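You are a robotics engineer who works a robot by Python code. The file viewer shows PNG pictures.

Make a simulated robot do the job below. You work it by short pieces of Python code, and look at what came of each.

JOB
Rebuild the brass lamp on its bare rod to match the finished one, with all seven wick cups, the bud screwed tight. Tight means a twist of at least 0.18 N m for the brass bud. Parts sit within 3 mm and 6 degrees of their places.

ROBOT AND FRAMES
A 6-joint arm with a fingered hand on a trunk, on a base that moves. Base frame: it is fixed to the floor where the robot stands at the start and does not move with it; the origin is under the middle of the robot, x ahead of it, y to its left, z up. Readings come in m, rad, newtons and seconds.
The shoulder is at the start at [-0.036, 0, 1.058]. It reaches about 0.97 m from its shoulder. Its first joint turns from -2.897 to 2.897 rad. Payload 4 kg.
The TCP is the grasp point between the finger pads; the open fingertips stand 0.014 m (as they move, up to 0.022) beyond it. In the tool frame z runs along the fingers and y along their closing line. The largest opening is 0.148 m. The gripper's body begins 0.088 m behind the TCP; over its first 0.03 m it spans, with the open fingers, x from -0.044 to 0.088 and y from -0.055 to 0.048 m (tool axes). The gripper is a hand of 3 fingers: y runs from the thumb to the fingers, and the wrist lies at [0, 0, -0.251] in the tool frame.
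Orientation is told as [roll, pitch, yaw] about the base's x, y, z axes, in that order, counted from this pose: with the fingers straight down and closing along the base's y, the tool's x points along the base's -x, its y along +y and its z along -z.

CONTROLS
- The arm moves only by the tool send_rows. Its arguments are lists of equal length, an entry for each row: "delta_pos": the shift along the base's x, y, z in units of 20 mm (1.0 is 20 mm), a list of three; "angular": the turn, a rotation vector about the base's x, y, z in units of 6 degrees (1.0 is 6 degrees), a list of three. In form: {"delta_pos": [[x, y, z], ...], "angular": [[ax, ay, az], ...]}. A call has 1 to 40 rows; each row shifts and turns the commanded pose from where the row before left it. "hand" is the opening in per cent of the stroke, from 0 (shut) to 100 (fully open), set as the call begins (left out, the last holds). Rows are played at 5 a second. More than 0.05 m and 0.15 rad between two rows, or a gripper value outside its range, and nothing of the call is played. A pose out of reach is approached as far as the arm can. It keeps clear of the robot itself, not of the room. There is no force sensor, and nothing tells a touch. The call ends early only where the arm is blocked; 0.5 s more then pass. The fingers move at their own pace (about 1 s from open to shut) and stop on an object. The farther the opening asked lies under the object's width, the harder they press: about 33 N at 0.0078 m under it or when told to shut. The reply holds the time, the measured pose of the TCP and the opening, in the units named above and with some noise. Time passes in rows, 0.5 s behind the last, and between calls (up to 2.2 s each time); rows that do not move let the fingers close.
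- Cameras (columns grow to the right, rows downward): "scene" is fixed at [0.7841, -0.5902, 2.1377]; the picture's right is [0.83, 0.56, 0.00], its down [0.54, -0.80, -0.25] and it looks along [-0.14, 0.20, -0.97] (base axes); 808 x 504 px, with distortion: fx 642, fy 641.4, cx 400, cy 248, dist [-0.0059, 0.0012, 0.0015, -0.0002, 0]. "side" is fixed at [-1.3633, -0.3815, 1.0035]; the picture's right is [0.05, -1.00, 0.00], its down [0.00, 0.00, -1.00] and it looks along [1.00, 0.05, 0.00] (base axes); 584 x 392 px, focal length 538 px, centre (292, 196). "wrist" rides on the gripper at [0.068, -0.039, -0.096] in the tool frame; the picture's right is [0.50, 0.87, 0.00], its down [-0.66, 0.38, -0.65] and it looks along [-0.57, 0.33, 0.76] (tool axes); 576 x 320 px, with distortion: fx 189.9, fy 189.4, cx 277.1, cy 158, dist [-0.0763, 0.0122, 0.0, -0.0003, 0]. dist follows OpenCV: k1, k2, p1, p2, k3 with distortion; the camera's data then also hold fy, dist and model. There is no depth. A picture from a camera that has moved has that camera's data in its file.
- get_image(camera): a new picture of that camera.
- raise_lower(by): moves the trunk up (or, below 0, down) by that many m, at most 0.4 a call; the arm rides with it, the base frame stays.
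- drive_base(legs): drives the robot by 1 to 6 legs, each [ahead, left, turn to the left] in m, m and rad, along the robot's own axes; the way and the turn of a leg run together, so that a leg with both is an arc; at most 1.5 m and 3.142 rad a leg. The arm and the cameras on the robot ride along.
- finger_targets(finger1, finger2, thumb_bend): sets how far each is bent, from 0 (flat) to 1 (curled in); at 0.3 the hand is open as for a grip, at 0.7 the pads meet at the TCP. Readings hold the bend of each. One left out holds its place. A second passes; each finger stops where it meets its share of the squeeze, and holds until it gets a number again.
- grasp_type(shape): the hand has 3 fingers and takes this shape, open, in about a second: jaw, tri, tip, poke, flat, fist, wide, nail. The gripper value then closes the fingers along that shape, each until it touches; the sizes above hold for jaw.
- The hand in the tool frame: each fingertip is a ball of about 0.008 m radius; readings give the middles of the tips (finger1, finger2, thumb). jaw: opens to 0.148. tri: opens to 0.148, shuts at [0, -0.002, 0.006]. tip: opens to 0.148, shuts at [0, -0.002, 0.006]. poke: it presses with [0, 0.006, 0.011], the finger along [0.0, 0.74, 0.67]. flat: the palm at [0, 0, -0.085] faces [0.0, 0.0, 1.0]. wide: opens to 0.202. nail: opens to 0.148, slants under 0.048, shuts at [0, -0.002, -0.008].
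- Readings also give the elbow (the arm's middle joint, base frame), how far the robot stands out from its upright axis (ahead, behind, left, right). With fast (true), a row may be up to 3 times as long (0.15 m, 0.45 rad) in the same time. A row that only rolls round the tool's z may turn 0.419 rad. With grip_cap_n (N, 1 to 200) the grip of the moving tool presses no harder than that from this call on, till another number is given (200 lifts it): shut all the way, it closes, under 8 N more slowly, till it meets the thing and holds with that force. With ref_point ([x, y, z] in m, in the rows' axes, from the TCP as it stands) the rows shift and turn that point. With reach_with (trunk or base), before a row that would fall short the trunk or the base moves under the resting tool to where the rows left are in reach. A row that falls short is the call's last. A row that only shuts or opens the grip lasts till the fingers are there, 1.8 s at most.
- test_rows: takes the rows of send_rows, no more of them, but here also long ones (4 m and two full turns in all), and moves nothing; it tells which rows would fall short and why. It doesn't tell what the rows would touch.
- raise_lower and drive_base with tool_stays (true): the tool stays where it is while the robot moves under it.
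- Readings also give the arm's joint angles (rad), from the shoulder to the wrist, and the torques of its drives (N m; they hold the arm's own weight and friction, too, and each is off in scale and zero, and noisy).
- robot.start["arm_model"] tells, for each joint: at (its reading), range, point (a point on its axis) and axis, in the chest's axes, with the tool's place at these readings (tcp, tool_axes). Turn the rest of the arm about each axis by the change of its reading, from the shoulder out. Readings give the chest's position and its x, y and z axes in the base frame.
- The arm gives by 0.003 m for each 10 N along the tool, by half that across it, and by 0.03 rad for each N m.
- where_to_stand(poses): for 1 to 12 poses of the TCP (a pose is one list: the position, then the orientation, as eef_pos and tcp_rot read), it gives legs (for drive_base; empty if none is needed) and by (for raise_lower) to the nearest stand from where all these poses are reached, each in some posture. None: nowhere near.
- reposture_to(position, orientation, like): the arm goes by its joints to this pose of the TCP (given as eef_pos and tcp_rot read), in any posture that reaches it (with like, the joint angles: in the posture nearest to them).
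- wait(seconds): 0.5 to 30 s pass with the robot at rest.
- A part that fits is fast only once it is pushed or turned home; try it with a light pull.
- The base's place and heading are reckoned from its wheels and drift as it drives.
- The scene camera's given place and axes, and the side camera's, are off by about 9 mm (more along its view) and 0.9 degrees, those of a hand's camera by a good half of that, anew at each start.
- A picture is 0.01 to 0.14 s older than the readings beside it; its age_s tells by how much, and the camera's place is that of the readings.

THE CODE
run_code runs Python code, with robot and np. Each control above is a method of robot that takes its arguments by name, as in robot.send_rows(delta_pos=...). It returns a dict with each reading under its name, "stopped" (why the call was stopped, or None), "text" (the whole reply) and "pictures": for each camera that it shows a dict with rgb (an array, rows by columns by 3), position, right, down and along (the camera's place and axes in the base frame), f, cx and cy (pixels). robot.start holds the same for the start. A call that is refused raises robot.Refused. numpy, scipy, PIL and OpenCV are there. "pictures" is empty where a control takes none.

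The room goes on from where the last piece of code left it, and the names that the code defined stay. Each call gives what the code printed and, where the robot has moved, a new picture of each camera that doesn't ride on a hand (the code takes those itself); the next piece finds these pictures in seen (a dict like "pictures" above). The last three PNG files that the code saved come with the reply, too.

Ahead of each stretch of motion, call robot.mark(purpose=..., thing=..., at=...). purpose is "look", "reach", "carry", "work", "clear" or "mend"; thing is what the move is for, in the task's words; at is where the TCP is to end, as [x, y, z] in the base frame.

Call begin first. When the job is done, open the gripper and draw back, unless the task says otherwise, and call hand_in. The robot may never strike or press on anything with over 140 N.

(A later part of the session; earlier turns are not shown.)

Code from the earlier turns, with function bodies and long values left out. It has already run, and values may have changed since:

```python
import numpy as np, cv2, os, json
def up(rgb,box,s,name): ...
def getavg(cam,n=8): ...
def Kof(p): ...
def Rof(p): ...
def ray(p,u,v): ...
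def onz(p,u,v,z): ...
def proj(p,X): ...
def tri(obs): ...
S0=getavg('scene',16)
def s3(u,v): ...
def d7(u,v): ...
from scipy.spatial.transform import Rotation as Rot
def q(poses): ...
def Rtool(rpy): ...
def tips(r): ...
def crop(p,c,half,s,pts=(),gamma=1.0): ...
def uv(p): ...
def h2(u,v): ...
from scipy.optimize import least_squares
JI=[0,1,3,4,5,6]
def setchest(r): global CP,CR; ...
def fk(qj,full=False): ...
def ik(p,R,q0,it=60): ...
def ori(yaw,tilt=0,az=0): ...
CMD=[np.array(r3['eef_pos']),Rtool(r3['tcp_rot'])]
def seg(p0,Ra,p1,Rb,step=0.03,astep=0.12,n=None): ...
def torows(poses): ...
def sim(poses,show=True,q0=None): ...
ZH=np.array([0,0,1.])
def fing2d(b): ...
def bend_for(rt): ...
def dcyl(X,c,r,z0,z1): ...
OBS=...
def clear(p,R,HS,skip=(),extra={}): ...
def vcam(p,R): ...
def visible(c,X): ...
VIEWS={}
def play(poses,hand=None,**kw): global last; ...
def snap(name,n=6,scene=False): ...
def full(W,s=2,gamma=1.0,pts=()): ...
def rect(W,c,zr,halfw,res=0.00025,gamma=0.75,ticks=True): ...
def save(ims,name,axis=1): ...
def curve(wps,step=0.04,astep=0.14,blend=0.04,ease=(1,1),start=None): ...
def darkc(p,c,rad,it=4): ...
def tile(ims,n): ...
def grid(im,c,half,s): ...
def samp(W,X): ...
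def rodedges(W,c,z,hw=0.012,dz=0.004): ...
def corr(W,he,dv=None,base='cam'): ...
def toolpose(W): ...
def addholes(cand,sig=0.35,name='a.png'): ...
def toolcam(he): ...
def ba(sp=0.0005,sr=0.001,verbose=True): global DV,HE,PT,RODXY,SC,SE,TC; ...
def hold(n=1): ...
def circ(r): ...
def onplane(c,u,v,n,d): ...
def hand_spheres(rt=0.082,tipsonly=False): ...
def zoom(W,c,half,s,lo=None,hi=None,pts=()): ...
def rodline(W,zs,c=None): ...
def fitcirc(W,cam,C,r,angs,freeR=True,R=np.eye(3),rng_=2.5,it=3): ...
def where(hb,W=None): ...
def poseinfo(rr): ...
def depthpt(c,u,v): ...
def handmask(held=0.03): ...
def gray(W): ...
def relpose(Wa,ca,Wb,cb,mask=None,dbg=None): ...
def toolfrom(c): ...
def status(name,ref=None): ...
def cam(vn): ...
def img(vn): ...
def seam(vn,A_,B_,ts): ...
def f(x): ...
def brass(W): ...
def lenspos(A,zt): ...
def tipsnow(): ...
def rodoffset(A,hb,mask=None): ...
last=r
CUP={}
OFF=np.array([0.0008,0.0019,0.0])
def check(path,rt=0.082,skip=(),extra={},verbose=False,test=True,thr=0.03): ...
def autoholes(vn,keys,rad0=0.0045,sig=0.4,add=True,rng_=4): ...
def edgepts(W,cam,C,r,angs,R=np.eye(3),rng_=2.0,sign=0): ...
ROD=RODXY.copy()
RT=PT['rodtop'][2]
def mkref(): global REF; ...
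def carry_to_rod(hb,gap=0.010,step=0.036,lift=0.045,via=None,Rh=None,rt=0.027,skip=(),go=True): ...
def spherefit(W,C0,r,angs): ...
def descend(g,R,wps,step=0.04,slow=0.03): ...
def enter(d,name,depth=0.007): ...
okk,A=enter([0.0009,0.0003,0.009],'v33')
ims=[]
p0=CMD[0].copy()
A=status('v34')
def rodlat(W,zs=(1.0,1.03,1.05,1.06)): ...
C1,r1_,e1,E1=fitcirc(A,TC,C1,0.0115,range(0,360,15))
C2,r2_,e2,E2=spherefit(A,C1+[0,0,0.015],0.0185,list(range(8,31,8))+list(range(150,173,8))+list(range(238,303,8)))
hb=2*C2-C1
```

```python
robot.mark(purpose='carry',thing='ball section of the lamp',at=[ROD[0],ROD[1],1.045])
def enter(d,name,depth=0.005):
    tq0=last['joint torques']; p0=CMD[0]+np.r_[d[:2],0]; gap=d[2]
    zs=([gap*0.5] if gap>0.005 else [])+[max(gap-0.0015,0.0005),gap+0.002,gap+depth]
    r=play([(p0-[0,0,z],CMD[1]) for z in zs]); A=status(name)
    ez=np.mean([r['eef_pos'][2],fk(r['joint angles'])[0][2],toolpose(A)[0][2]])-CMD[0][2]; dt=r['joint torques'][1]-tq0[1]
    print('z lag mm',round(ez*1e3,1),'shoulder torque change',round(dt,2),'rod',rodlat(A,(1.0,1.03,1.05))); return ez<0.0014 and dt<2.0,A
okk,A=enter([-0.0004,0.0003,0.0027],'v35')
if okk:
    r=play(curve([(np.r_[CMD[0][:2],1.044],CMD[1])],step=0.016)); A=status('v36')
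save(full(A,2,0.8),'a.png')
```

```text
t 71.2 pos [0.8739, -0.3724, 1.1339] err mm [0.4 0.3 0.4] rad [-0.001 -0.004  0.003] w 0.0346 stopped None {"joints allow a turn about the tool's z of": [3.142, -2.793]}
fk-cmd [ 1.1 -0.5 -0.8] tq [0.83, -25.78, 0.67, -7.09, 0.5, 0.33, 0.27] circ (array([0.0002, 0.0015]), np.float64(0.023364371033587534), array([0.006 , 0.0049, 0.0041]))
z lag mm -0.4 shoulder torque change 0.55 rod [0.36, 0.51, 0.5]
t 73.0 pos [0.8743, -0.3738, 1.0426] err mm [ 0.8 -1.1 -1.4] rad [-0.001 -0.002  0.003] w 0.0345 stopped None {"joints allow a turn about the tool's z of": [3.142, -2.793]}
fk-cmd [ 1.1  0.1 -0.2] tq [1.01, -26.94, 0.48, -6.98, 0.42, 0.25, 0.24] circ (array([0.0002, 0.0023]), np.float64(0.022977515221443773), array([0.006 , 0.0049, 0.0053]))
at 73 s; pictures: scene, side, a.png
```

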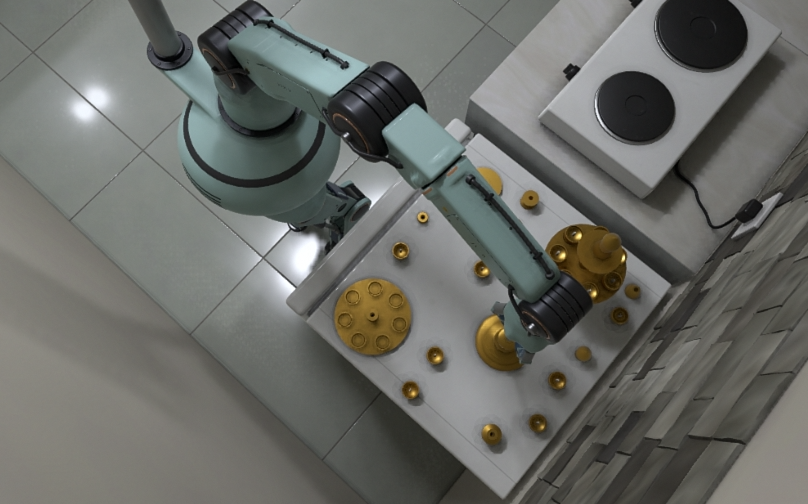

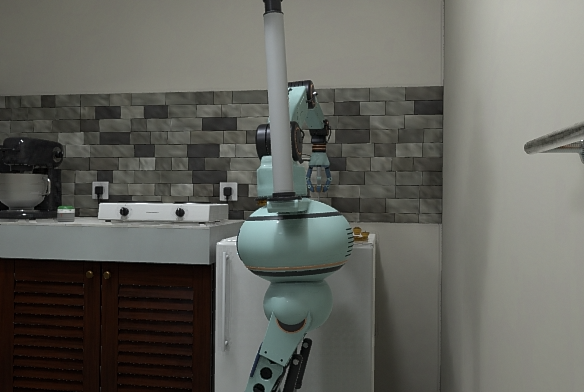

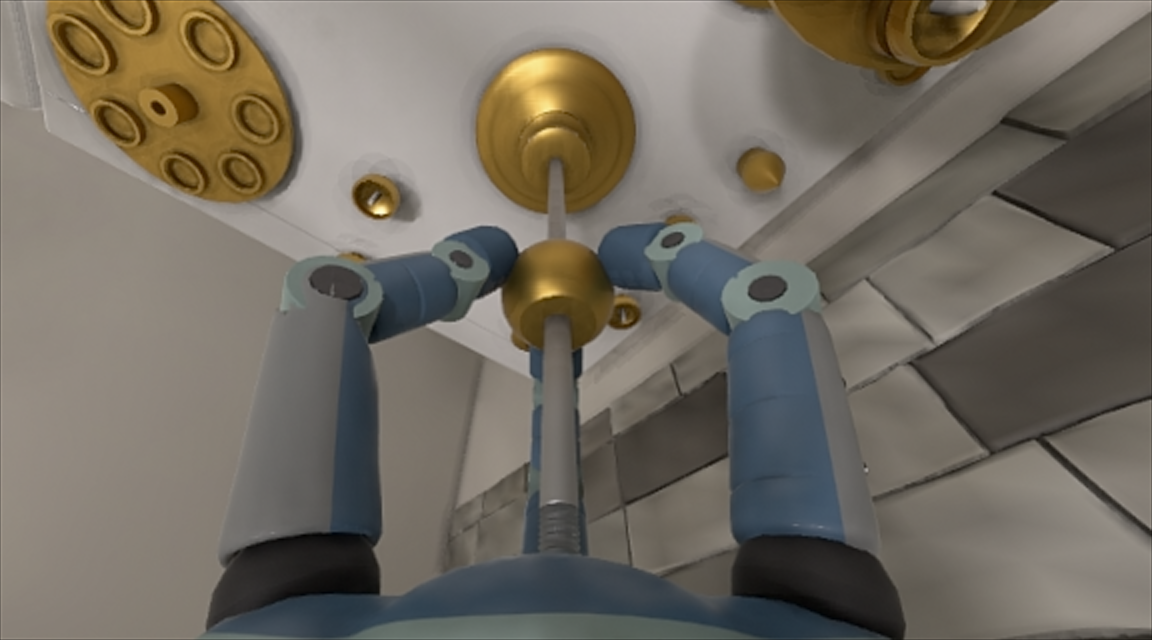

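```python
def force(ra,rb):
    "outside force on the tool from the change of drive torques"
    pp,RR,pts,axs=fk(rb['joint angles'],True); J=np.array([np.cross(a,pp-o) for a,o in zip(axs,pts)])
    dt=(np.array(rb['joint torques'])-np.array(ra['joint torques']))[JI]; w=1/np.array([.35,.45,.3,.08,.1,.05])
    return np.round(np.linalg.lstsq(J*w[:,None],-dt*w,rcond=None)[0],1)
for a_,b_ in [('v9','v10'),('v9','v11'),('v24','v25'),('v32','v33'),('v34','v35'),('v34','v36')]: print(a_,b_,force(VIEWS[a_]['read'],VIEWS[b_]['read']))
ZT=0.849
b=PT['spool']; p0=CMD[0].copy(); Rg=ori(-90); g=np.r_[b[:2],0.8805]-OFF
path=descend(g,Rg,[(p0+[-0.085,0,0.015],ori(-90)),([0.77,-0.2,1.0],Rg)])
ok,w=check(path,0.037,skip=('spool',))
if ok and min(v for k,v in w.items() if k!='table')>0.005:
    robot.mark(purpose='clear',thing='ball section of the lamp',at=p0.tolist())
    r=play(hold(),hand=40,grip_cap_n=200); A=snap('v37',4)
    robot.mark(purpose='reach',thing='spool section of the lamp',at=g.tolist())
    r=play(path)
    B=status('v38'); p,R=toolpose(B); print(p,R.T@(b-p))
    print(fitcirc(B,TC,R.T@(b-p),0.0045,range(0,360,15),rng_=4)[:3]); save([full(A,2,.8),full(B,2,.8)],'a.png',0)
```

```text
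v9 v10 [-0.4  0.2  0.5]
v9 v11 [-0.5  0.2 -0.3]
v24 v25 [ 0.3 -0.5 -1.6]
v32 v33 [ 0.6  0.9 14.1]
v34 v35 [ 0.7 -1.7  1.1]
v34 v36 [ 0.7 -1.5 -0. ]
rows 15 clear {'mtray': 0.027, 'rod': 0.01, 'lensA': 0.013, 'sdisc': 0.023, 'counter': 0.012, 'stove': 0.007, 'table': 0.017} j7 [-0.26  0.2 ] j6min 0.68 elbowmin 1.1 dq 0.2
every row is in reach
t 74.3 pos [0.8743, -0.3737, 1.0427] err mm [ 0.8 -1.  -1.3] rad [-0.002 -0.003  0.004] w 0.0593 stopped None {"joints allow a turn about the tool's z of": [3.142, -2.793]}
t 77.7 pos [0.7662, -0.0941, 0.8803] err mm [ 1.   0.5 -0.2] rad [-0.001 -0.001  0.002] w 0.0592 stopped None {"joints allow a turn about the tool's z of": [2.793, -3.142]}
fk-cmd [ 1.1  0.1 -0.3] tq [1.46, -22.8, 0.56, -4.97, 0.2, -0.21, 0.11] circ (array([-0.0003,  0.0003]), np.float64(0.037652079475325166), array([0.0047, 0.0059, 0.0059]))
[ 0.7659 -0.0934  0.8804] [0.0007 0.     0.0029]
(array([-0.0003, -0.0005,  0.0029]), np.float64(0.00456793521688632), np.float64(0.033206803330434756))
at 78 s; pictures: scene, side, a.png
```

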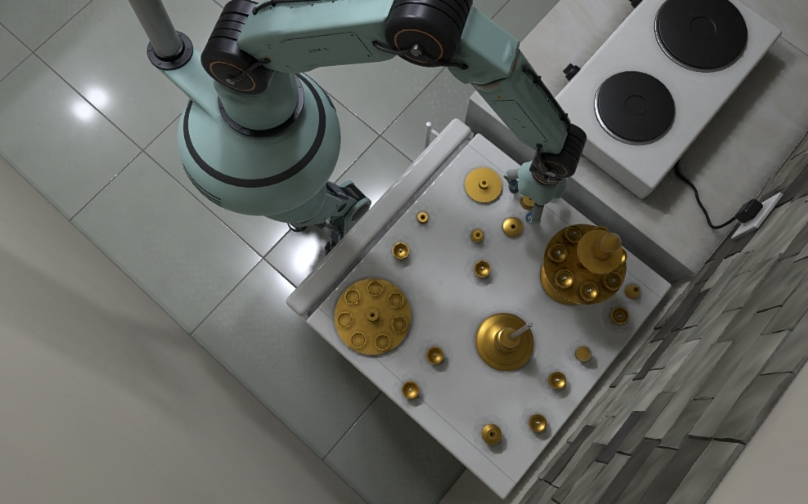

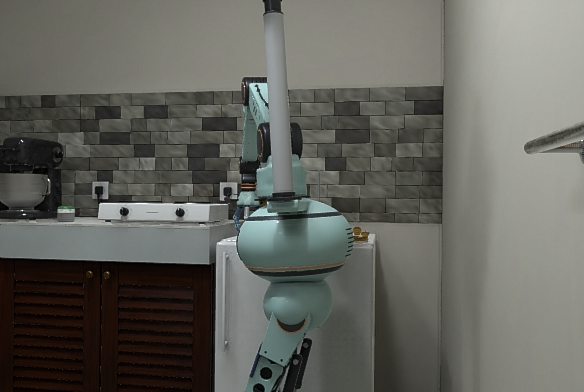

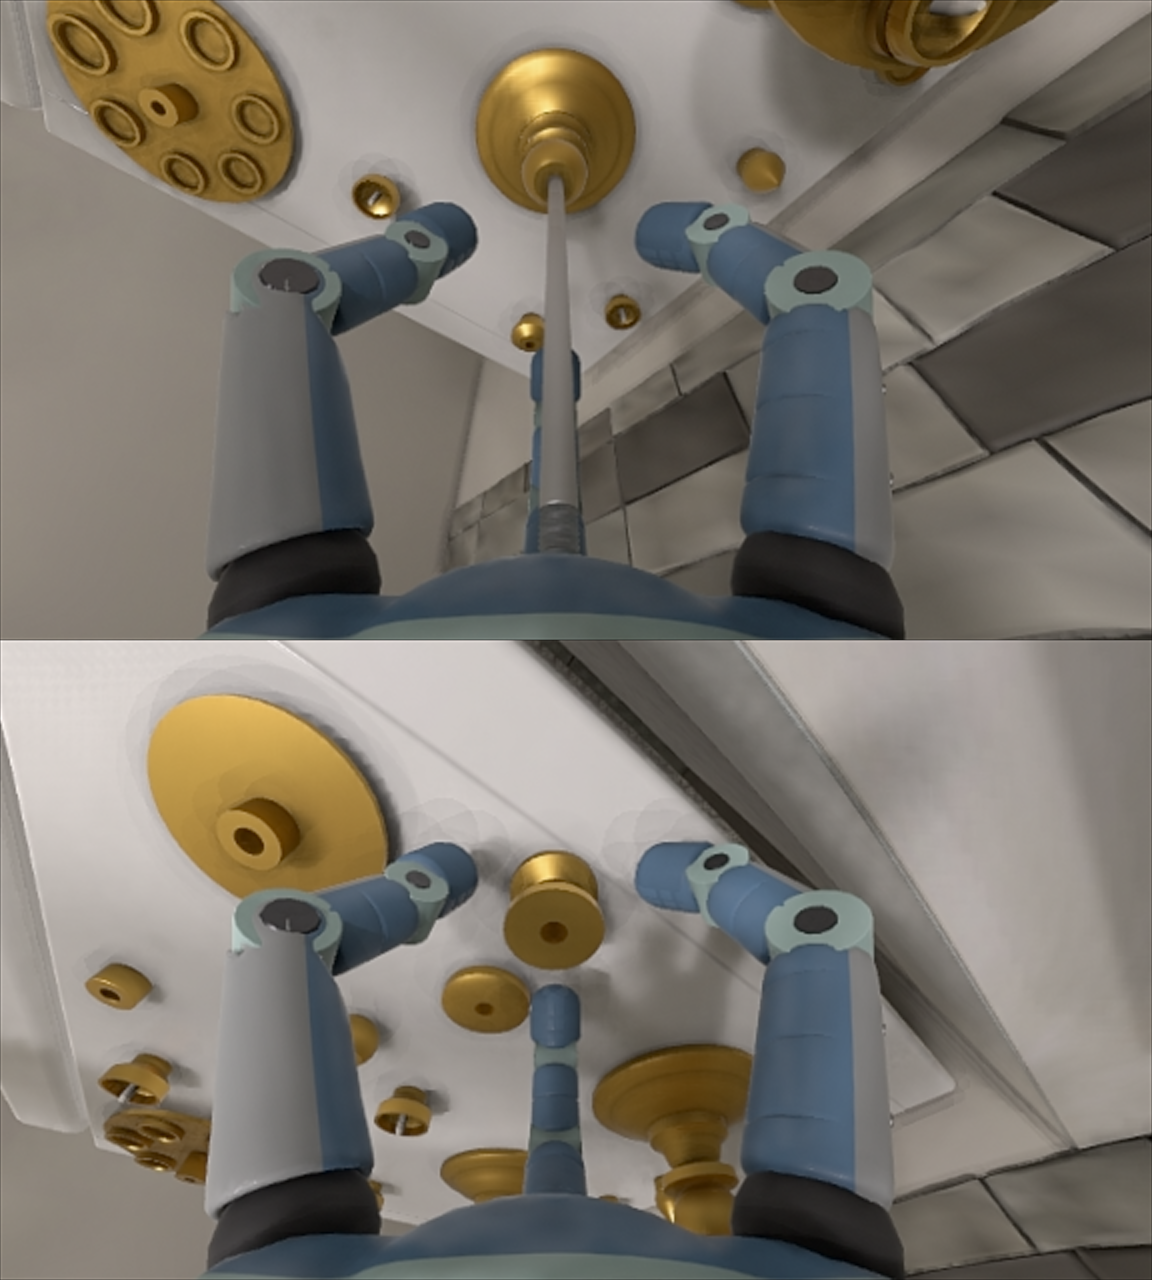

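```python
RODC=np.array([0.8748,-0.3735])
def grip(cap,rmax):
    r=play(hold(),hand=0,grip_cap_n=cap); c,R_,z=circ(r); print('grip',np.round(c,4),round(R_,4),z)
    if R_>rmax:
        r=play(hold()); c,R_,z=circ(r); print('grip',np.round(c,4),round(R_,4),z)
    return R_<=rmax and R_>rmax-0.006
okg=grip(18,0.0225)
A=status('v39'); zt=0.0029
def flat(A,zt,rad):
    C0,r0,e0,E0=fitcirc(A,TC,[0,0,zt],0.0045,range(0,360,15),rng_=4); C1,r1_,e1,E1=fitcirc(A,TC,C0,rad,[a for a in range(0,360,10)])
    print('hole',C0,round(r0,5),'flat',C1,round(r1_,5),round(e1,2)); return C0,C1,r1_,np.r_[E0,E1]
flat(B,zt,0.016); C0,C1,r1_,E=flat(A,zt,0.016)
E2=fitcirc(brass(A),TC,C1+[0,0,0.029],0.016,range(-75,16,6),False); print(E2[:3]); print(fitcirc(brass(B),TC,C1+[0,0,0.029],0.016,range(-75,16,6),False)[:3])
save(zoom(A,(277,135),(55,50),7,pts=np.r_[E,E2[3]]),'a.png')
```

```text
t 79.6 pos [0.7666, -0.0946, 0.8789] err mm [ 1.4 -0.  -1.6] rad [-0.001 -0.001  0.003] w 0.0255 stopped None {"joints allow a turn about the tool's z of": [2.793, -3.142]}
grip [0.0009 0.0007] 0.016 [0.0024 0.0033 0.0029]
fk-cmd [ 1.7  0.3 -0.3] tq [1.72, -24.25, 0.81, -5.3, 0.14, -0.08, 0.2] circ (array([0.0009, 0.0007]), np.float64(0.015992534766027168), array([0.0024, 0.0033, 0.0029]))
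hole [-0.0003 -0.0005  0.0029] 0.00457 flat [-0.0004 -0.0006  0.0029] 0.01688 0.05
hole [ 0.0016 -0.0004  0.0029] 0.00685 flat [-0.0004 -0.0007  0.0029] 0.01578 0.7
(array([-0.0038, -0.0043,  0.0319]), 0.016, np.float64(0.35499837840211224))
(array([-0.0002, -0.0006,  0.0319]), 0.016, np.float64(0.11386515882492834))
at 80 s; pictures: scene, side, a.png
```

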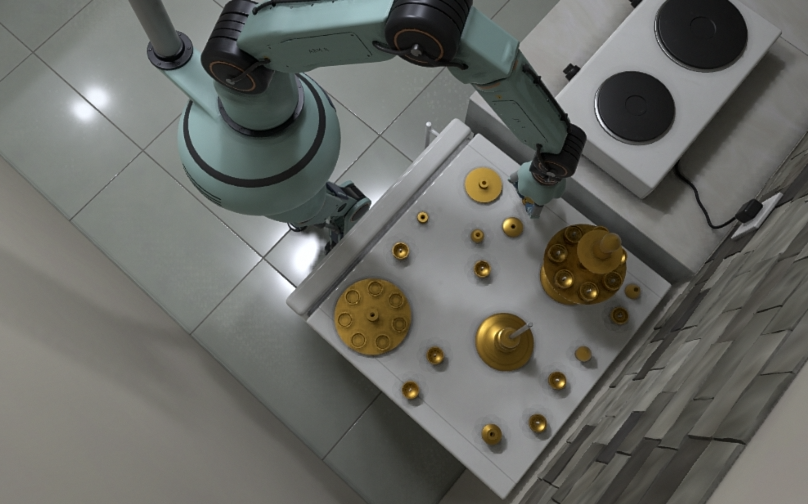

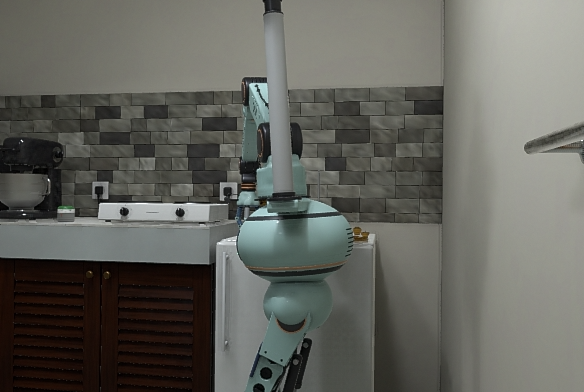

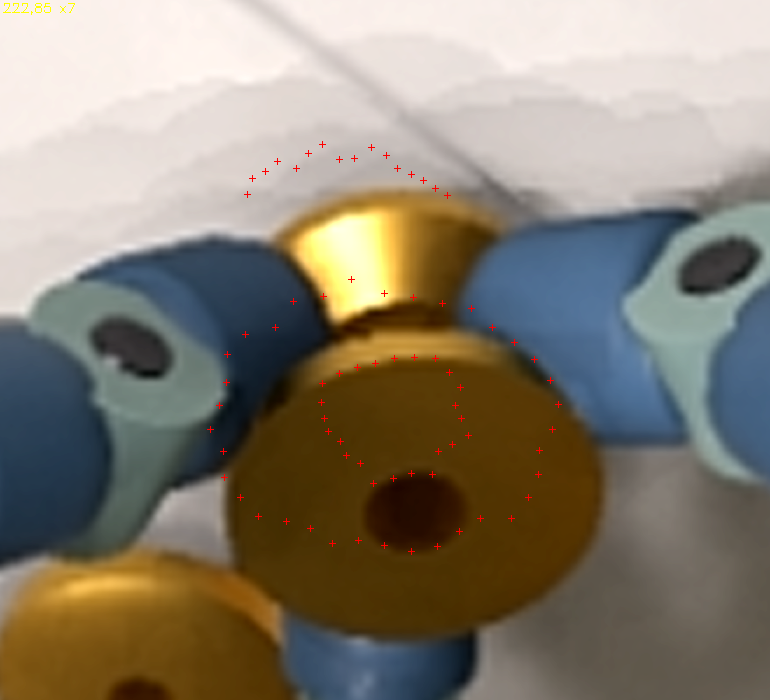

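```python
def fitrings(W,rings,C,tilt=(0,0),cam_=None,it=4,rng0=3,fixz=False,Rb=np.eye(3)):
    "rings: (offset along the axis from the top, radius, angles, use brass channel); returns top centre, axes"
    cam_=cam_ or TC; x=np.r_[C,tilt].astype(float); Wb=brass(W)
    Rof_=lambda x:Rot.from_rotvec([x[3],x[4],0]).as_matrix()@Rb
    for k in range(it):
        R=Rof_(x); Es=[edgepts(Wb if br else W,cam_,x[:3]+R[:,2]*h,r_,an,R,rng0 if k==0 else 1.2) for h,r_,an,br in rings]
        rays=[np.array([ray(cam_,u,v) for u,v,_ in E]) for E in Es]; z0=x[2]
        def f(x):
            R=Rof_(x); out=[]
            for (h,r_,an,br),D in zip(rings,rays):
                c=x[:3]+R[:,2]*h; t=((c-cam_['position'])@R[:,2])/(D@R[:,2]); X=cam_['position']+D*t[:,None]
                out.append((np.linalg.norm(X-c,axis=1)-r_)/0.0001)
            return np.r_[np.concatenate(out),(x[2]-z0)/(1e-5 if fixz else 0.05)]
        s=least_squares(f,x,loss='soft_l1',x_scale=[1e-3]*3+[.03]*2); x=s.x
    sd=np.sqrt(np.diag(np.linalg.pinv(s.jac.T@s.jac)))
    print('top',np.round(x[:3]*1e3,2),'axis',np.round(Rof_(x)[:,2],3),'res',round(np.median(np.abs(s.fun))*0.1,3),'sd',np.round(sd*1e3,2))
    return x[:3],Rof_(x),np.concatenate(Es)[:,:2]
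print(fitcirc(brass(B),TC,[-0.0004,-0.0006,0.0319],0.0169,range(-95,36,6),True)[:3])
SPOOL=[(0,0.0046,range(0,360,15),0),(0,0.0169,range(0,360,8),0),(0.029,0.0163,range(-60,1,5),1)]
C,Rp,E=fitrings(B,SPOOL,[-0.0004,-0.0006,0.0029])
C,Rp,E=fitrings(A,SPOOL[:2],[0.001,0.002,-0.0085],rng0=5)
C,Rp,E=fitrings(A,SPOOL,C,Rot.from_matrix(Rp).as_rotvec()[:2]); print('bottom',C+Rp[:,2]*0.029)
save(zoom(A,(277,140),(55,50),7,pts=E),'a.png')
```

```text
(array([-0.0011, -0.0002,  0.0319]), np.float64(0.016890838509642566), np.float64(0.052865502268685874))
top [-0.53 -0.43  3.2 ] axis [-0.004  0.002  1.   ] res 0.051 sd [0.06 0.04 0.09 2.93 2.16]
top [ 1.14  1.82 -9.52] axis [-0.002 -0.077  0.997] res 0.07 sd [0.14 0.09 0.2  4.17 3.91]
top [ 0.84  1.99 -9.12] axis [-0.005 -0.066  0.998] res 0.078 sd [0.06 0.04 0.09 3.36 2.5 ]
bottom [0.0007 0.0001 0.0198]
at 80 s; pictures: a.png
```

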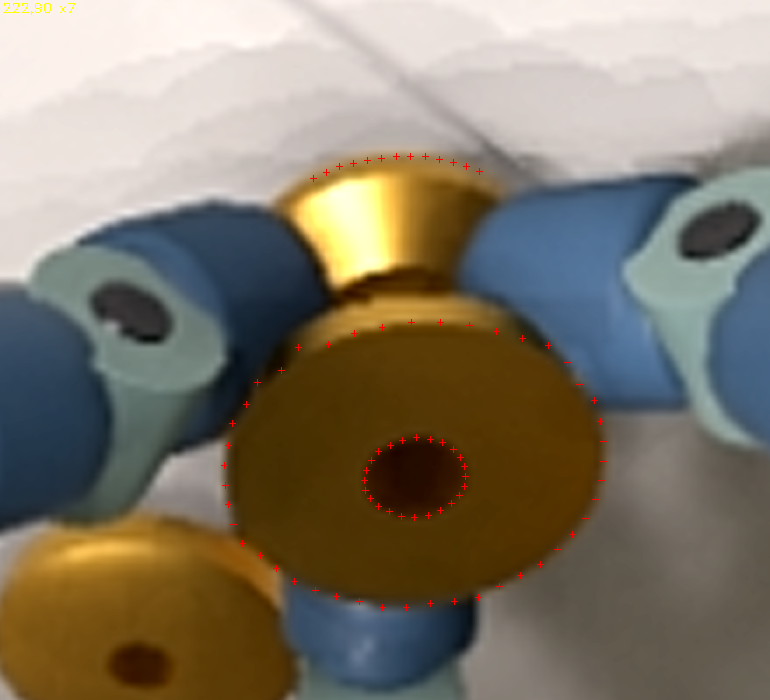

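```python
def level(Rh,axis):
    a=Rh@np.array(axis); w=np.cross(a,-ZH); s=np.linalg.norm(w)
    return Rot.from_rotvec(w/max(s,1e-12)*np.arctan2(s,a@-ZH)).as_matrix()@Rh
def carry_to_rod(hb,gap=0.004,step=0.036,lift=0.045,via=None,Rh=None,rt=0.027,skip=(),side=0.09):
    Rh=ori(-90) if Rh is None else Rh
    tgt=np.r_[RODC,RT+gap]-Rh@np.array(hb); g=CMD[0].copy()
    dirn=((via[-1][0] if via else g)-tgt)*[1,1,0]; L=np.linalg.norm(dirn); dirn/=L
    wps=[(g+[0,0,lift],CMD[1])]+(via or [])+[(tgt+dirn*min(side,0.8*L)+[0,0,0.022],Rh),(tgt+[0,0,0.018],Rh)]
    path=[(g+[0,0,0.006],CMD[1])]; path+=curve(wps,step=step,blend=[0.025]+[0.04]*(len(wps)-2),start=path[0])
    path+=[(tgt+[0,0,z],Rh) for z in (0.010,0.004,0.0)]
    ok,w=check(path,rt,skip=('table',)+tuple(skip))
    return path,ok and min(w.values())>0.003
del OBS['spool']; OBS['stack']=(ROD,0.024,0.85,0.94)
hb=C+Rp[:,2]*0.0285; Rh=level(ori(-90),Rp[:,2])
path,ok=carry_to_rod(hb,Rh=Rh,rt=0.016,via=[(np.array([0.765,-0.22,1.04]),Rh)])
if ok:
    robot.mark(purpose='carry',thing='spool section of the lamp',at=[ROD[0],ROD[1],1.045])
    r=play(path); A=status('v40')
    C,Rp,E=fitrings(A,SPOOL,C,Rot.from_matrix(Rp).as_rotvec()[:2]); hb=C+Rp[:,2]*0.0285
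    print('axis in base',CMD[1]@Rp[:,2],'lateral',hb@[0.5,0.866,0],'rod',rodlat(A)); d=rodoffset(A,hb)
    save(zoom(A,(277,125),(55,65),6,pts=E),'a.png')
```

```text
rows 18 clear {'rod': 0.011, 'lensA': 0.025, 'counter': 0.021, 'stove': 0.007} j7 [-0.24  0.2 ] j6min 0.69 elbowmin 0.84 dq 0.16
every row is in reach
t 83.7 pos [0.8737, -0.3735, 1.1443] err mm [0.3 0.8 0.3] rad [-0.002 -0.001  0.003] w 0.0246 stopped None {"joints allow a turn about the tool's z of": [3.142, -2.618]}
fk-cmd [ 0.4  0.7 -0.5] tq [1.46, -25.73, 0.74, -7.48, 0.09, -0.23, 0.26] circ (array([0.0007, 0.0016]), np.float64(0.015435930375797064), array([0.0041, 0.0033, 0.0024]))
top [ 0.76  2.85 -8.61] axis [-0.006 -0.078  0.997] res 0.075 sd [0.07 0.04 0.09 3.15 2.18]
axis in base [-0.0116 -0.0013 -0.9999] lateral 0.0008434107187010963 rod [-7.21, -5.26, -3.82, -3.31]
  track [-0.87  0.22  3.92] 92 0.27 [0.32 0.18 0.1 ]
  track [ 0.34 -0.71  3.68] 80 0.22 [0.33 0.15 0.11]
  given [-0.17 -0.58  3.36] tilt [0.066  0.0025]
  cmd   [-0.56  0.12]
at 84 s; pictures: scene, side, a.png
```

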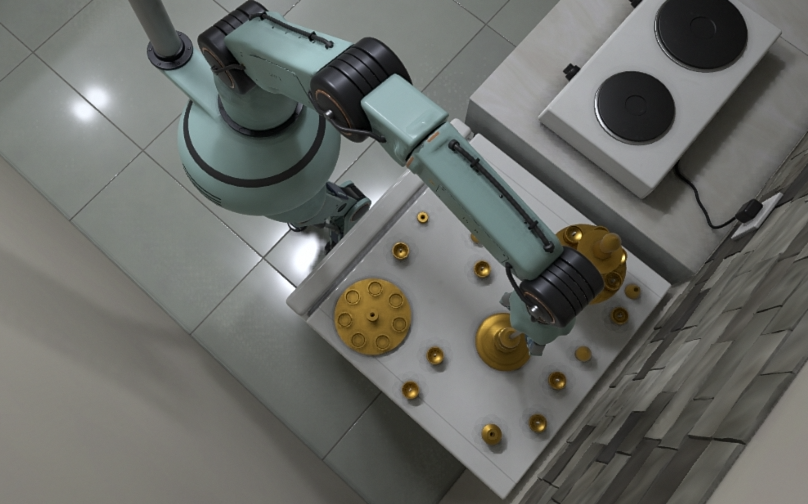

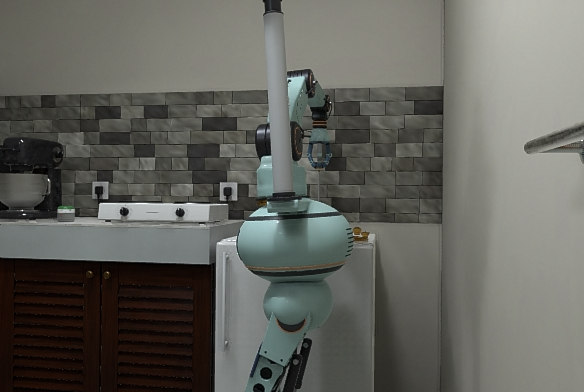

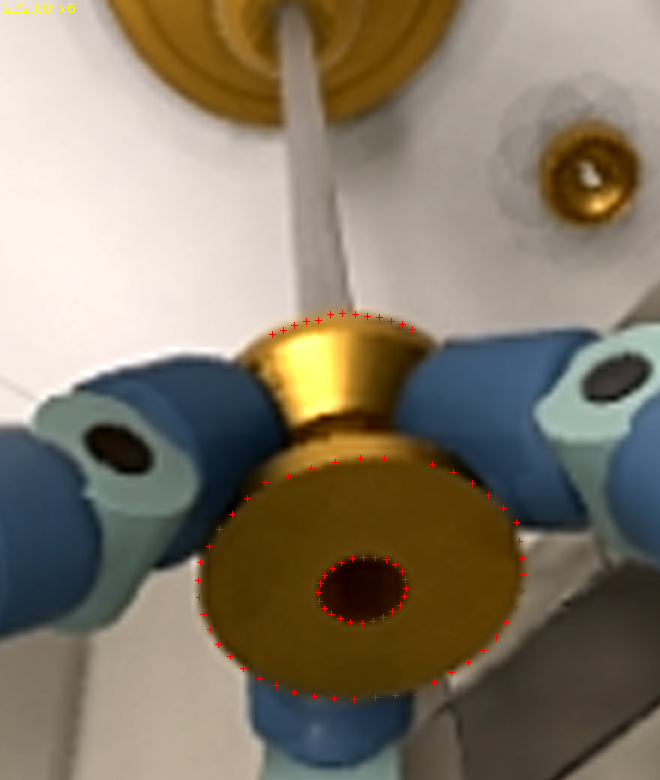

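```python
def enter(d,name,depth=0.005):
    r0=last; p0=CMD[0]+np.r_[d[:2],0]; gap=d[2]
    zs=([gap*0.5] if gap>0.005 else [])+[max(gap-0.0015,0.0005),gap+0.002,gap+depth]
    r=play([(p0-[0,0,z],CMD[1]) for z in zs]); A=status(name); F=force(r0,r)
    ez=np.mean([r['eef_pos'][2],fk(r['joint angles'])[0][2],toolpose(A)[0][2]])-CMD[0][2]
    print('z lag mm',round(ez*1e3,1),'force',F); return ez<0.0014 and F[2]<3.0,A,F
okk,A,F=enter([-0.0004,-0.00015,0.0037],'v41')
if okk:
    r0=VIEWS['v40']['read']
    r=play(curve([(np.r_[CMD[0][:2]+F[:2]*0.0002,1.046],CMD[1])],step=0.016)); A=status('v42'); print(force(r0,r))
save(full(A,2,0.8),'a.png')
```

```text
t 84.7 pos [0.8744, -0.3744, 1.1347] err mm [ 1.4  0.1 -0.6] rad [-0.002 -0.001  0.003] w 0.0246 stopped None {"joints allow a turn about the tool's z of": [3.142, -2.618]}
fk-cmd [ 0.8 -1.2  0.4] tq [1.71, -25.02, 0.51, -7.56, 0.14, -0.21, 0.14] circ (array([0.0007, 0.0016]), np.float64(0.015435930375797064), array([0.0041, 0.0033, 0.0024]))
z lag mm -0.3 force [-0.1 -0.   0.6]
t 86.5 pos [0.8727, -0.373, 1.0446] err mm [-0.3  1.5 -1.4] rad [-0.002 -0.001  0.003] w 0.0245 stopped None {"joints allow a turn about the tool's z of": [3.142, -2.618]}
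fk-cmd [ 0.7  1.  -0.7] tq [2.5, -26.08, 0.52, -7.64, 0.24, 0.08, 0.16] circ (array([0.0007, 0.0016]), np.float64(0.015449496843823943), array([0.0041, 0.0024, 0.0024]))
[ 1.2 -0.3 -1.2]
at 87 s; pictures: scene, side, a.png
```

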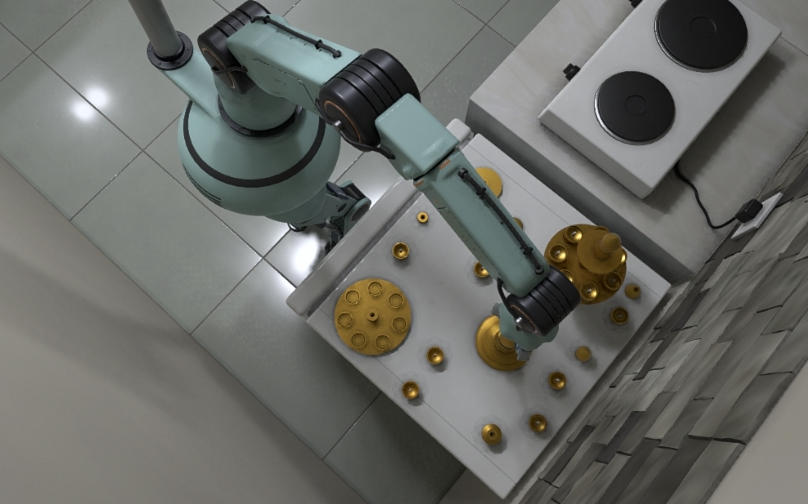

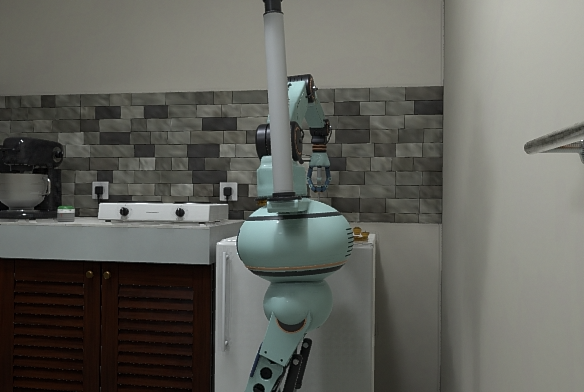

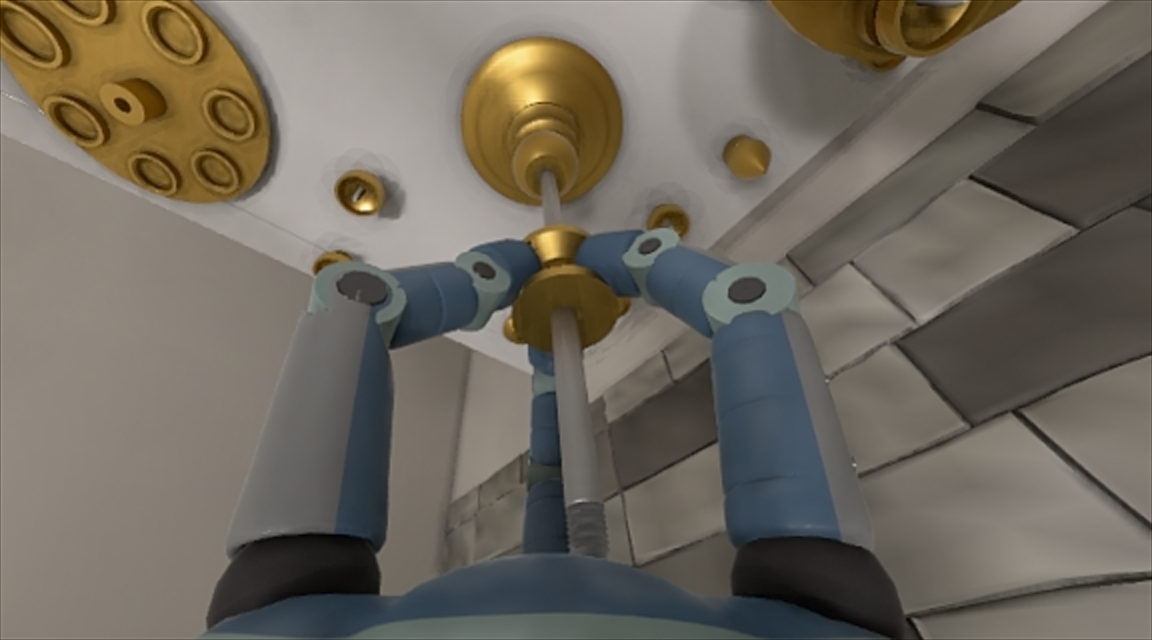

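```python
robot.mark(purpose='clear',thing='spool section of the lamp',at=CMD[0].tolist())
r=play(hold(),hand=40,grip_cap_n=200); getavg('wrist',2); A=snap('v43',6)
def topview(W,c_,ctr,z,half,res=0.0002,gamma=0.8):
    xs=np.arange(-half,half,res); X=np.stack(np.meshgrid(ctr[0]+xs,ctr[1]-xs),-1); X=np.dstack([X,np.full(X.shape[:2],z)])
    px=proj(c_,X.reshape(-1,3)).reshape(len(xs),len(xs),2).astype(np.float32)
    im=cv2.remap(W['avg'].astype(np.float32),px[...,0],px[...,1],cv2.INTER_CUBIC); return (np.clip(im/255,0,1)**gamma*255).astype(np.uint8).copy()
T0=PT['tray'][:2]
save([topview(S0,SC,T0,0.86,0.09,0.0003),topview(VIEWS['v12'],cam('v12'),T0,0.86,0.09,0.0003)],'a.png')
W=VIEWS['v14']; W6=VIEWS['v6']
save([rect(dict(cam('v19'),avg=VIEWS['v19']['avg']),CUP['cup2'],(0.835,0.895),0.03,0.0001),rect(dict(cam('v6'),avg=W6['avg']),CUP['cup2'],(0.835,0.895),0.03,0.0001)],'b.png')
save(zoom(A,(277,100),(70,60),6),'c.png')
```

```text
t 87.9 pos [0.8731, -0.3737, 1.045] err mm [ 0.1  0.8 -1. ] rad [-0.002 -0.001  0.003] w 0.0597 stopped None {"joints allow a turn about the tool's z of": [3.142, -2.618]}
at 88 s; pictures: scene, side, a.png, b.png, c.png
```

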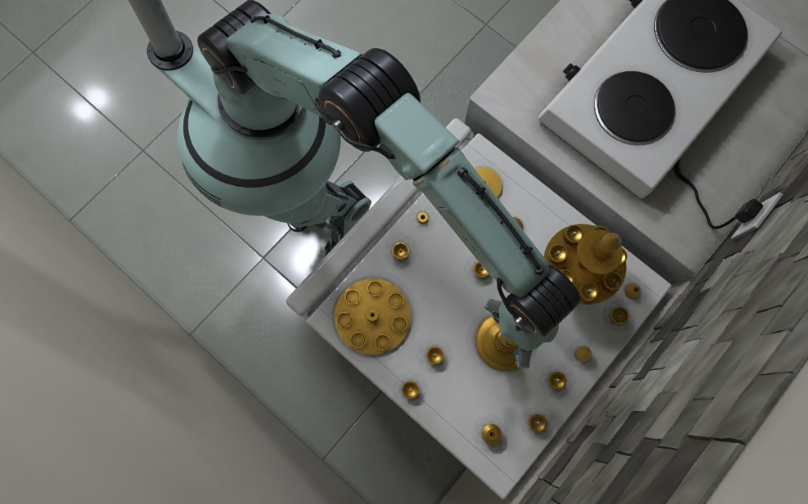

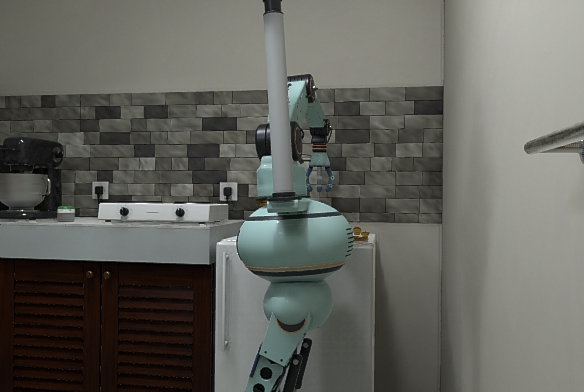

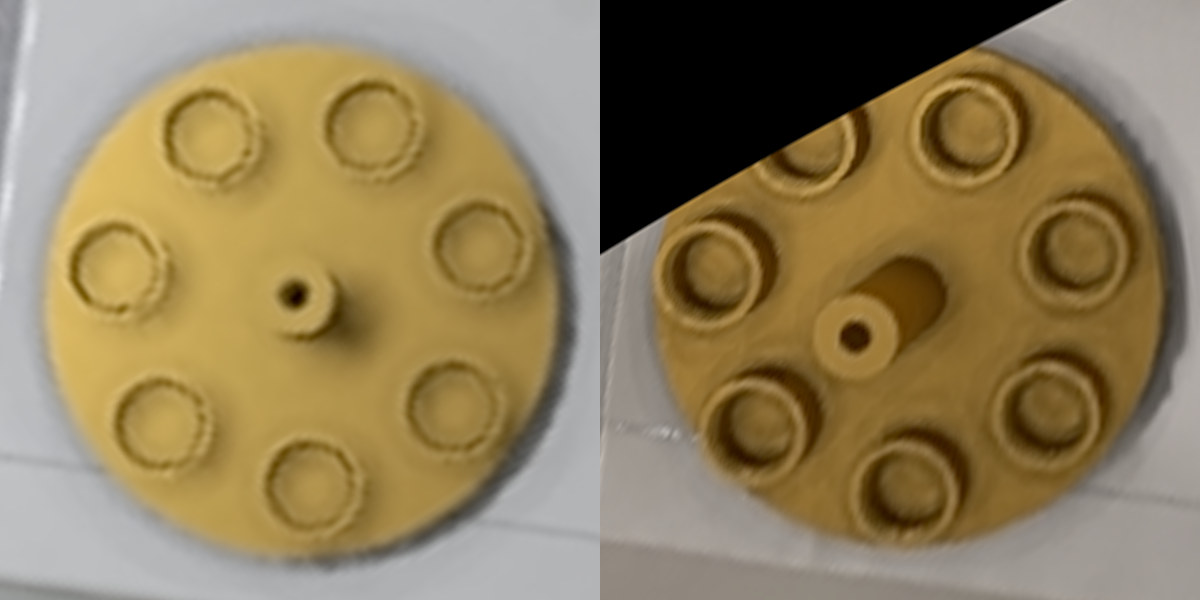

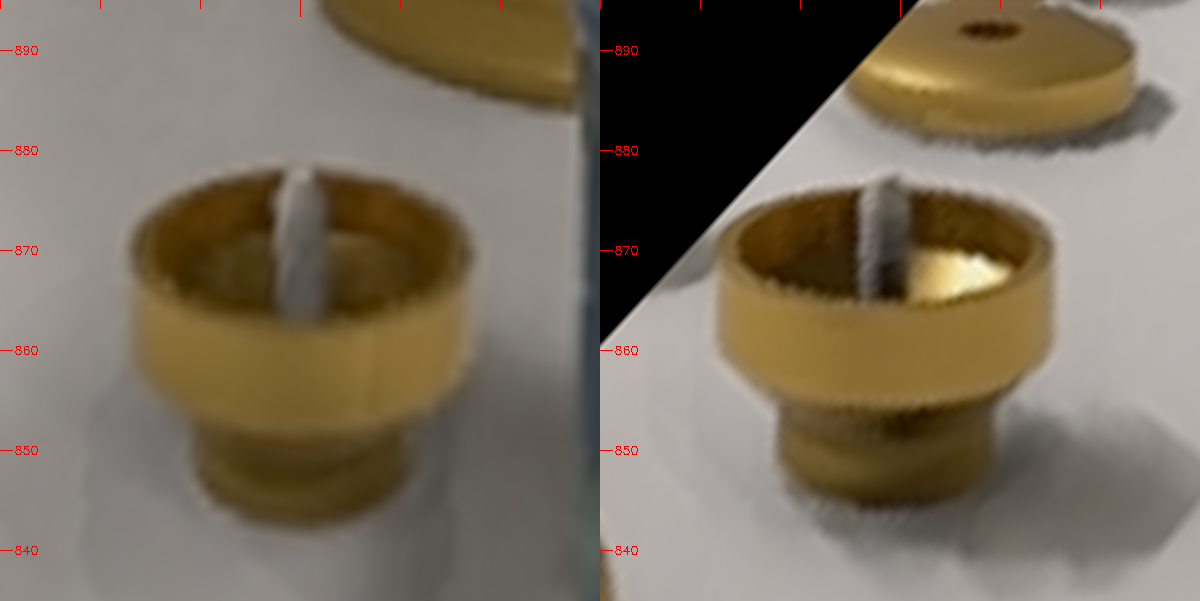

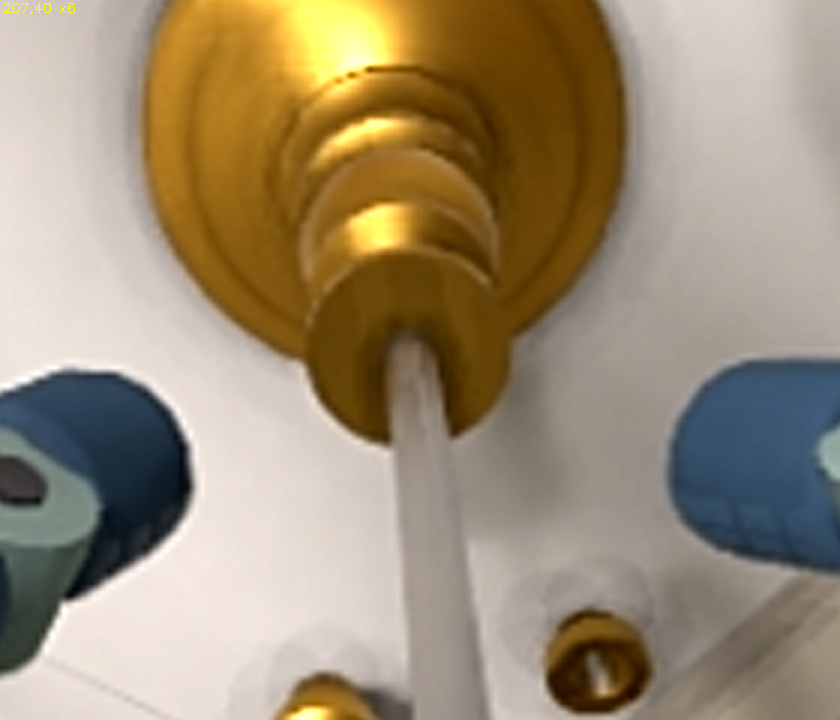

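```python
Pm=np.array([onz(SC,*s3(u,v),0.994) for u,v in [(822,313),(773,370),(792,447),(866,486),(938,452)]])
s=least_squares(lambda x:np.hypot(Pm[:,0]-x[0],Pm[:,1]-x[1])-x[2],[0.913,-0.187,0.056]); print(s.x)
az=np.degrees(np.arctan2(Pm[:,1]-s.x[1],Pm[:,0]-s.x[0])); print(az,az%(360/7))
MODEL=s.x[:2].copy()
for k in ('mstem','mtray','mdisc','mbase'): OBS[k]=(MODEL,)+OBS[k][1:]
print(fitcirc(brass(VIEWS['v12']),cam('v12'),np.r_[T0,0.855],0.077,range(-100,40,5))[:3])
print(fitcirc(VIEWS['v12'],cam('v12'),PT['tray'],0.012,range(0,360,10))[:3])
OBS['stack']=(ROD,0.024,0.85,0.968)
b=PT['tray']; p0=CMD[0].copy(); Rg=ori(-90); g=np.r_[b[:2],0.8735]-OFF
path=descend(g,Rg,[(p0+[-0.085,0,0.015],ori(-90))])
ok,w=check(path,0.031,skip=('trayh',))
```

```text
[ 0.9167 -0.1872  0.056 ]
[ 146.0307 -162.64   -110.8488  -58.609    -6.0084] [43.1735 43.0743 43.4369 44.2482 45.4202]
(array([ 0.6269, -0.4737,  0.855 ]), np.float64(0.0790761264167841), np.float64(0.3681539052934543))
(array([ 0.6286, -0.4748,  0.8772]), np.float64(0.011886825970919267), np.float64(0.09717467703215538))
rows 13 clear {'rod': 0.011, 'tray': -0.001, 'table': 0.01} j7 [-0.66 -0.26] j6min 0.45 elbowmin 1.18 dq 0.16
every row is in reach
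at 88 s; pictures: scene, side
```

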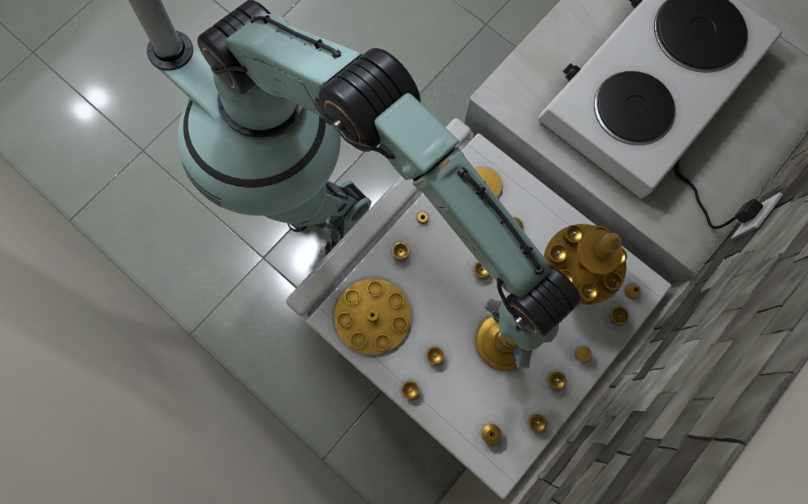

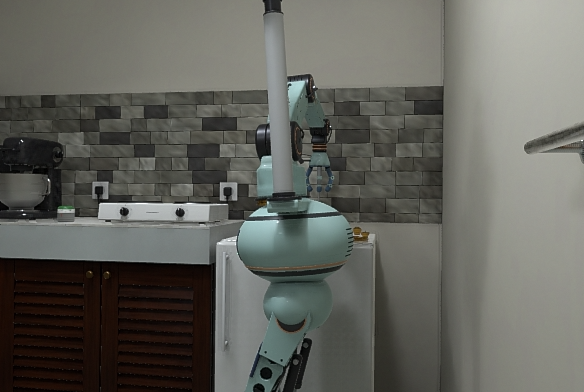

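```python
OBS['tray']=(PT['tray'][:2],0.078,ZT,0.856)
Rg=ori(-66.3); g=np.r_[b[:2],0.8745]-OFF
path=descend(g,Rg,[(p0+[-0.085,0,0.015],ori(-90))])
ok,w=check(path,0.029,skip=('trayh',))
if ok:
    robot.mark(purpose='reach',thing='cup tray of the lamp',at=g.tolist())
    r=play(path,hand=33)
    B=status('v44'); p,R=toolpose(B); print(p,R.T@(b-p))
    flat(B,p[2]-b[2],0.012); save(full(B,2,.8),'a.png')
```

```text
rows 13 clear {'rod': 0.01, 'tray': 0.004, 'table': 0.011} j7 [-1.07 -0.26] j6min 0.45 elbowmin 1.17 dq 0.16
every row is in reach
t 90.7 pos [0.629, -0.4755, 0.8731] err mm [ 1.1  1.3 -1.4] rad [ 0.001 -0.001  0.002] w 0.0497 stopped None {"joints allow a turn about the tool's z of": [4.014, -1.92]}
fk-cmd [ 0.5  0.3 -0.6] tq [1.44, -20.79, 0.67, -3.97, 0.12, -0.11, 0.17] circ (array([-0.0006,  0.0006]), np.float64(0.032210079400656094), array([0.0064, 0.0062, 0.0059]))
[ 0.6295 -0.4756  0.8742] [ 0.001  -0.0005 -0.003 ]
hole [-0.0007 -0.0001 -0.003 ] 0.00461 flat [-0.0006 -0.0001 -0.003 ] 0.01211 0.08
at 91 s; pictures: scene, side, a.png
```

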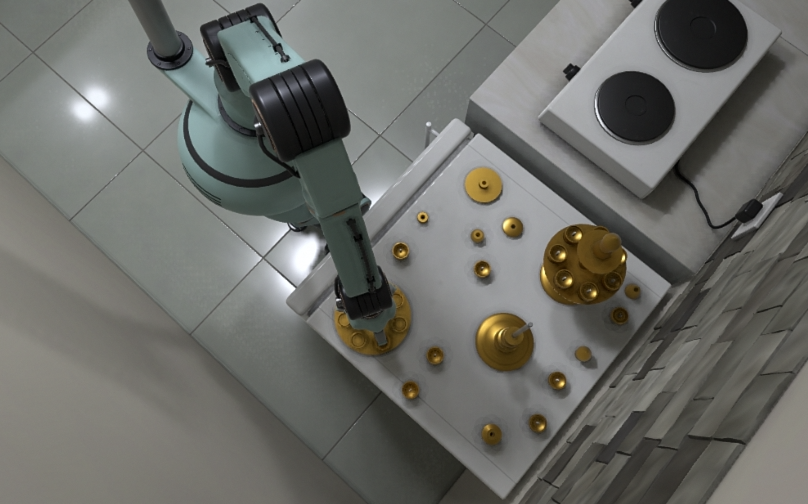

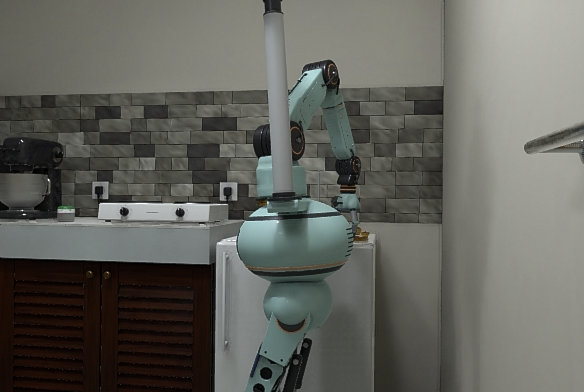

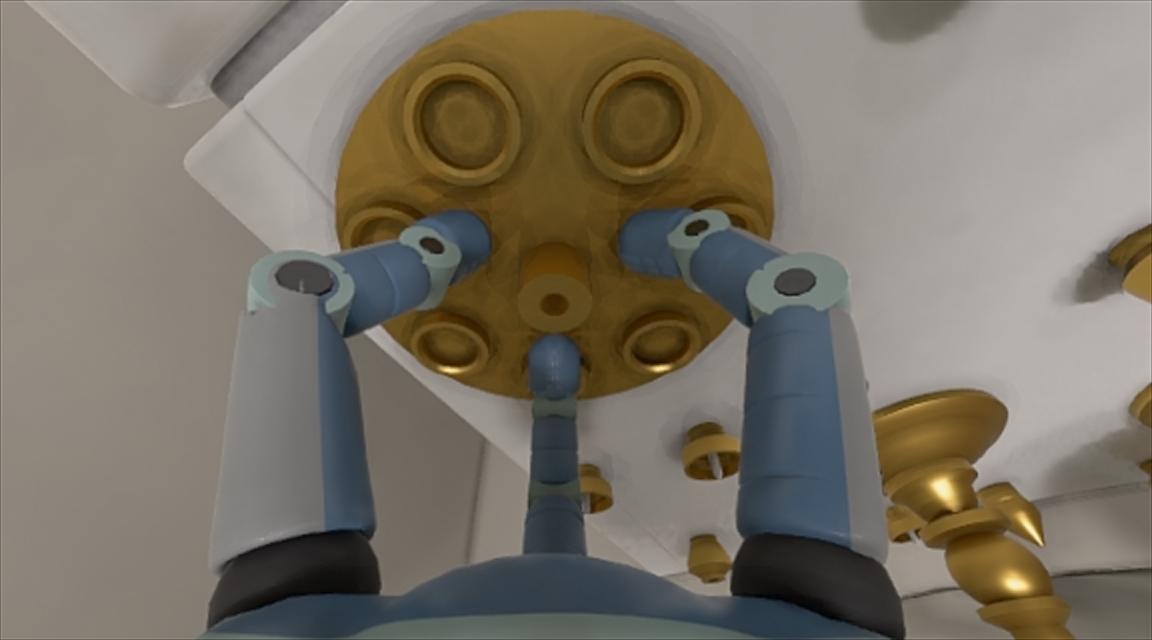

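```python
okg=grip(200,0.0185); A=status('v45'); r0=B['read']
flat(A,-0.003,0.012)
if okg:
    robot.mark(purpose='carry',thing='cup tray of the lamp',at=[ROD[0],ROD[1],1.045])
    g=CMD[0].copy(); r=play([(g+[0,0,z],CMD[1]) for z in (0.005,0.012,0.02)]); A2=status('v46'); print(force(r0,r))
    flat(A2,-0.003,0.012); save([full(A,2,.8),full(A2,2,.8)],'a.png',0)
```

```text
t 92.4 pos [0.6289, -0.4755, 0.8728] err mm [ 1.   1.3 -1.7] rad [ 0.001 -0.001  0.002] w 0.0205 stopped None {"joints allow a turn about the tool's z of": [4.014, -1.92]}
grip [ 0.001  -0.0001] 0.0169 [0.0045 0.0046 0.0054]
fk-cmd [ 0.4  0.3 -0.8] tq [1.45, -20.95, 0.57, -4.17, 0.22, -0.18, 0.14] circ (array([ 0.001 , -0.0001]), np.float64(0.01691215254637551), array([0.0045, 0.0046, 0.0054]))
hole [-0.0007  0.0001 -0.003 ] 0.00461 flat [-0.0007  0.0001 -0.003 ] 0.01209 0.06
t 93.4 pos [0.6268, -0.4751, 0.8938] err mm [-1.1  1.7 -0.7] rad [ 0.001 -0.002  0.   ] w 0.021 stopped None {"joints allow a turn about the tool's z of": [4.014, -1.92]}
fk-cmd [-1.4  1.3 -1.2] tq [1.19, -21.42, 0.42, -5.45, 0.04, 0.02, 0.23] circ (array([ 0.0008, -0.0001]), np.float64(0.016741397706284872), array([0.0054, 0.0046, 0.0045]))
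[-0.1 -0.  -3. ]
hole [-0.0011  0.0008 -0.003 ] 0.00464 flat [-0.0009  0.0007 -0.003 ] 0.01207 0.08
at 93 s; pictures: scene, side, a.png
```

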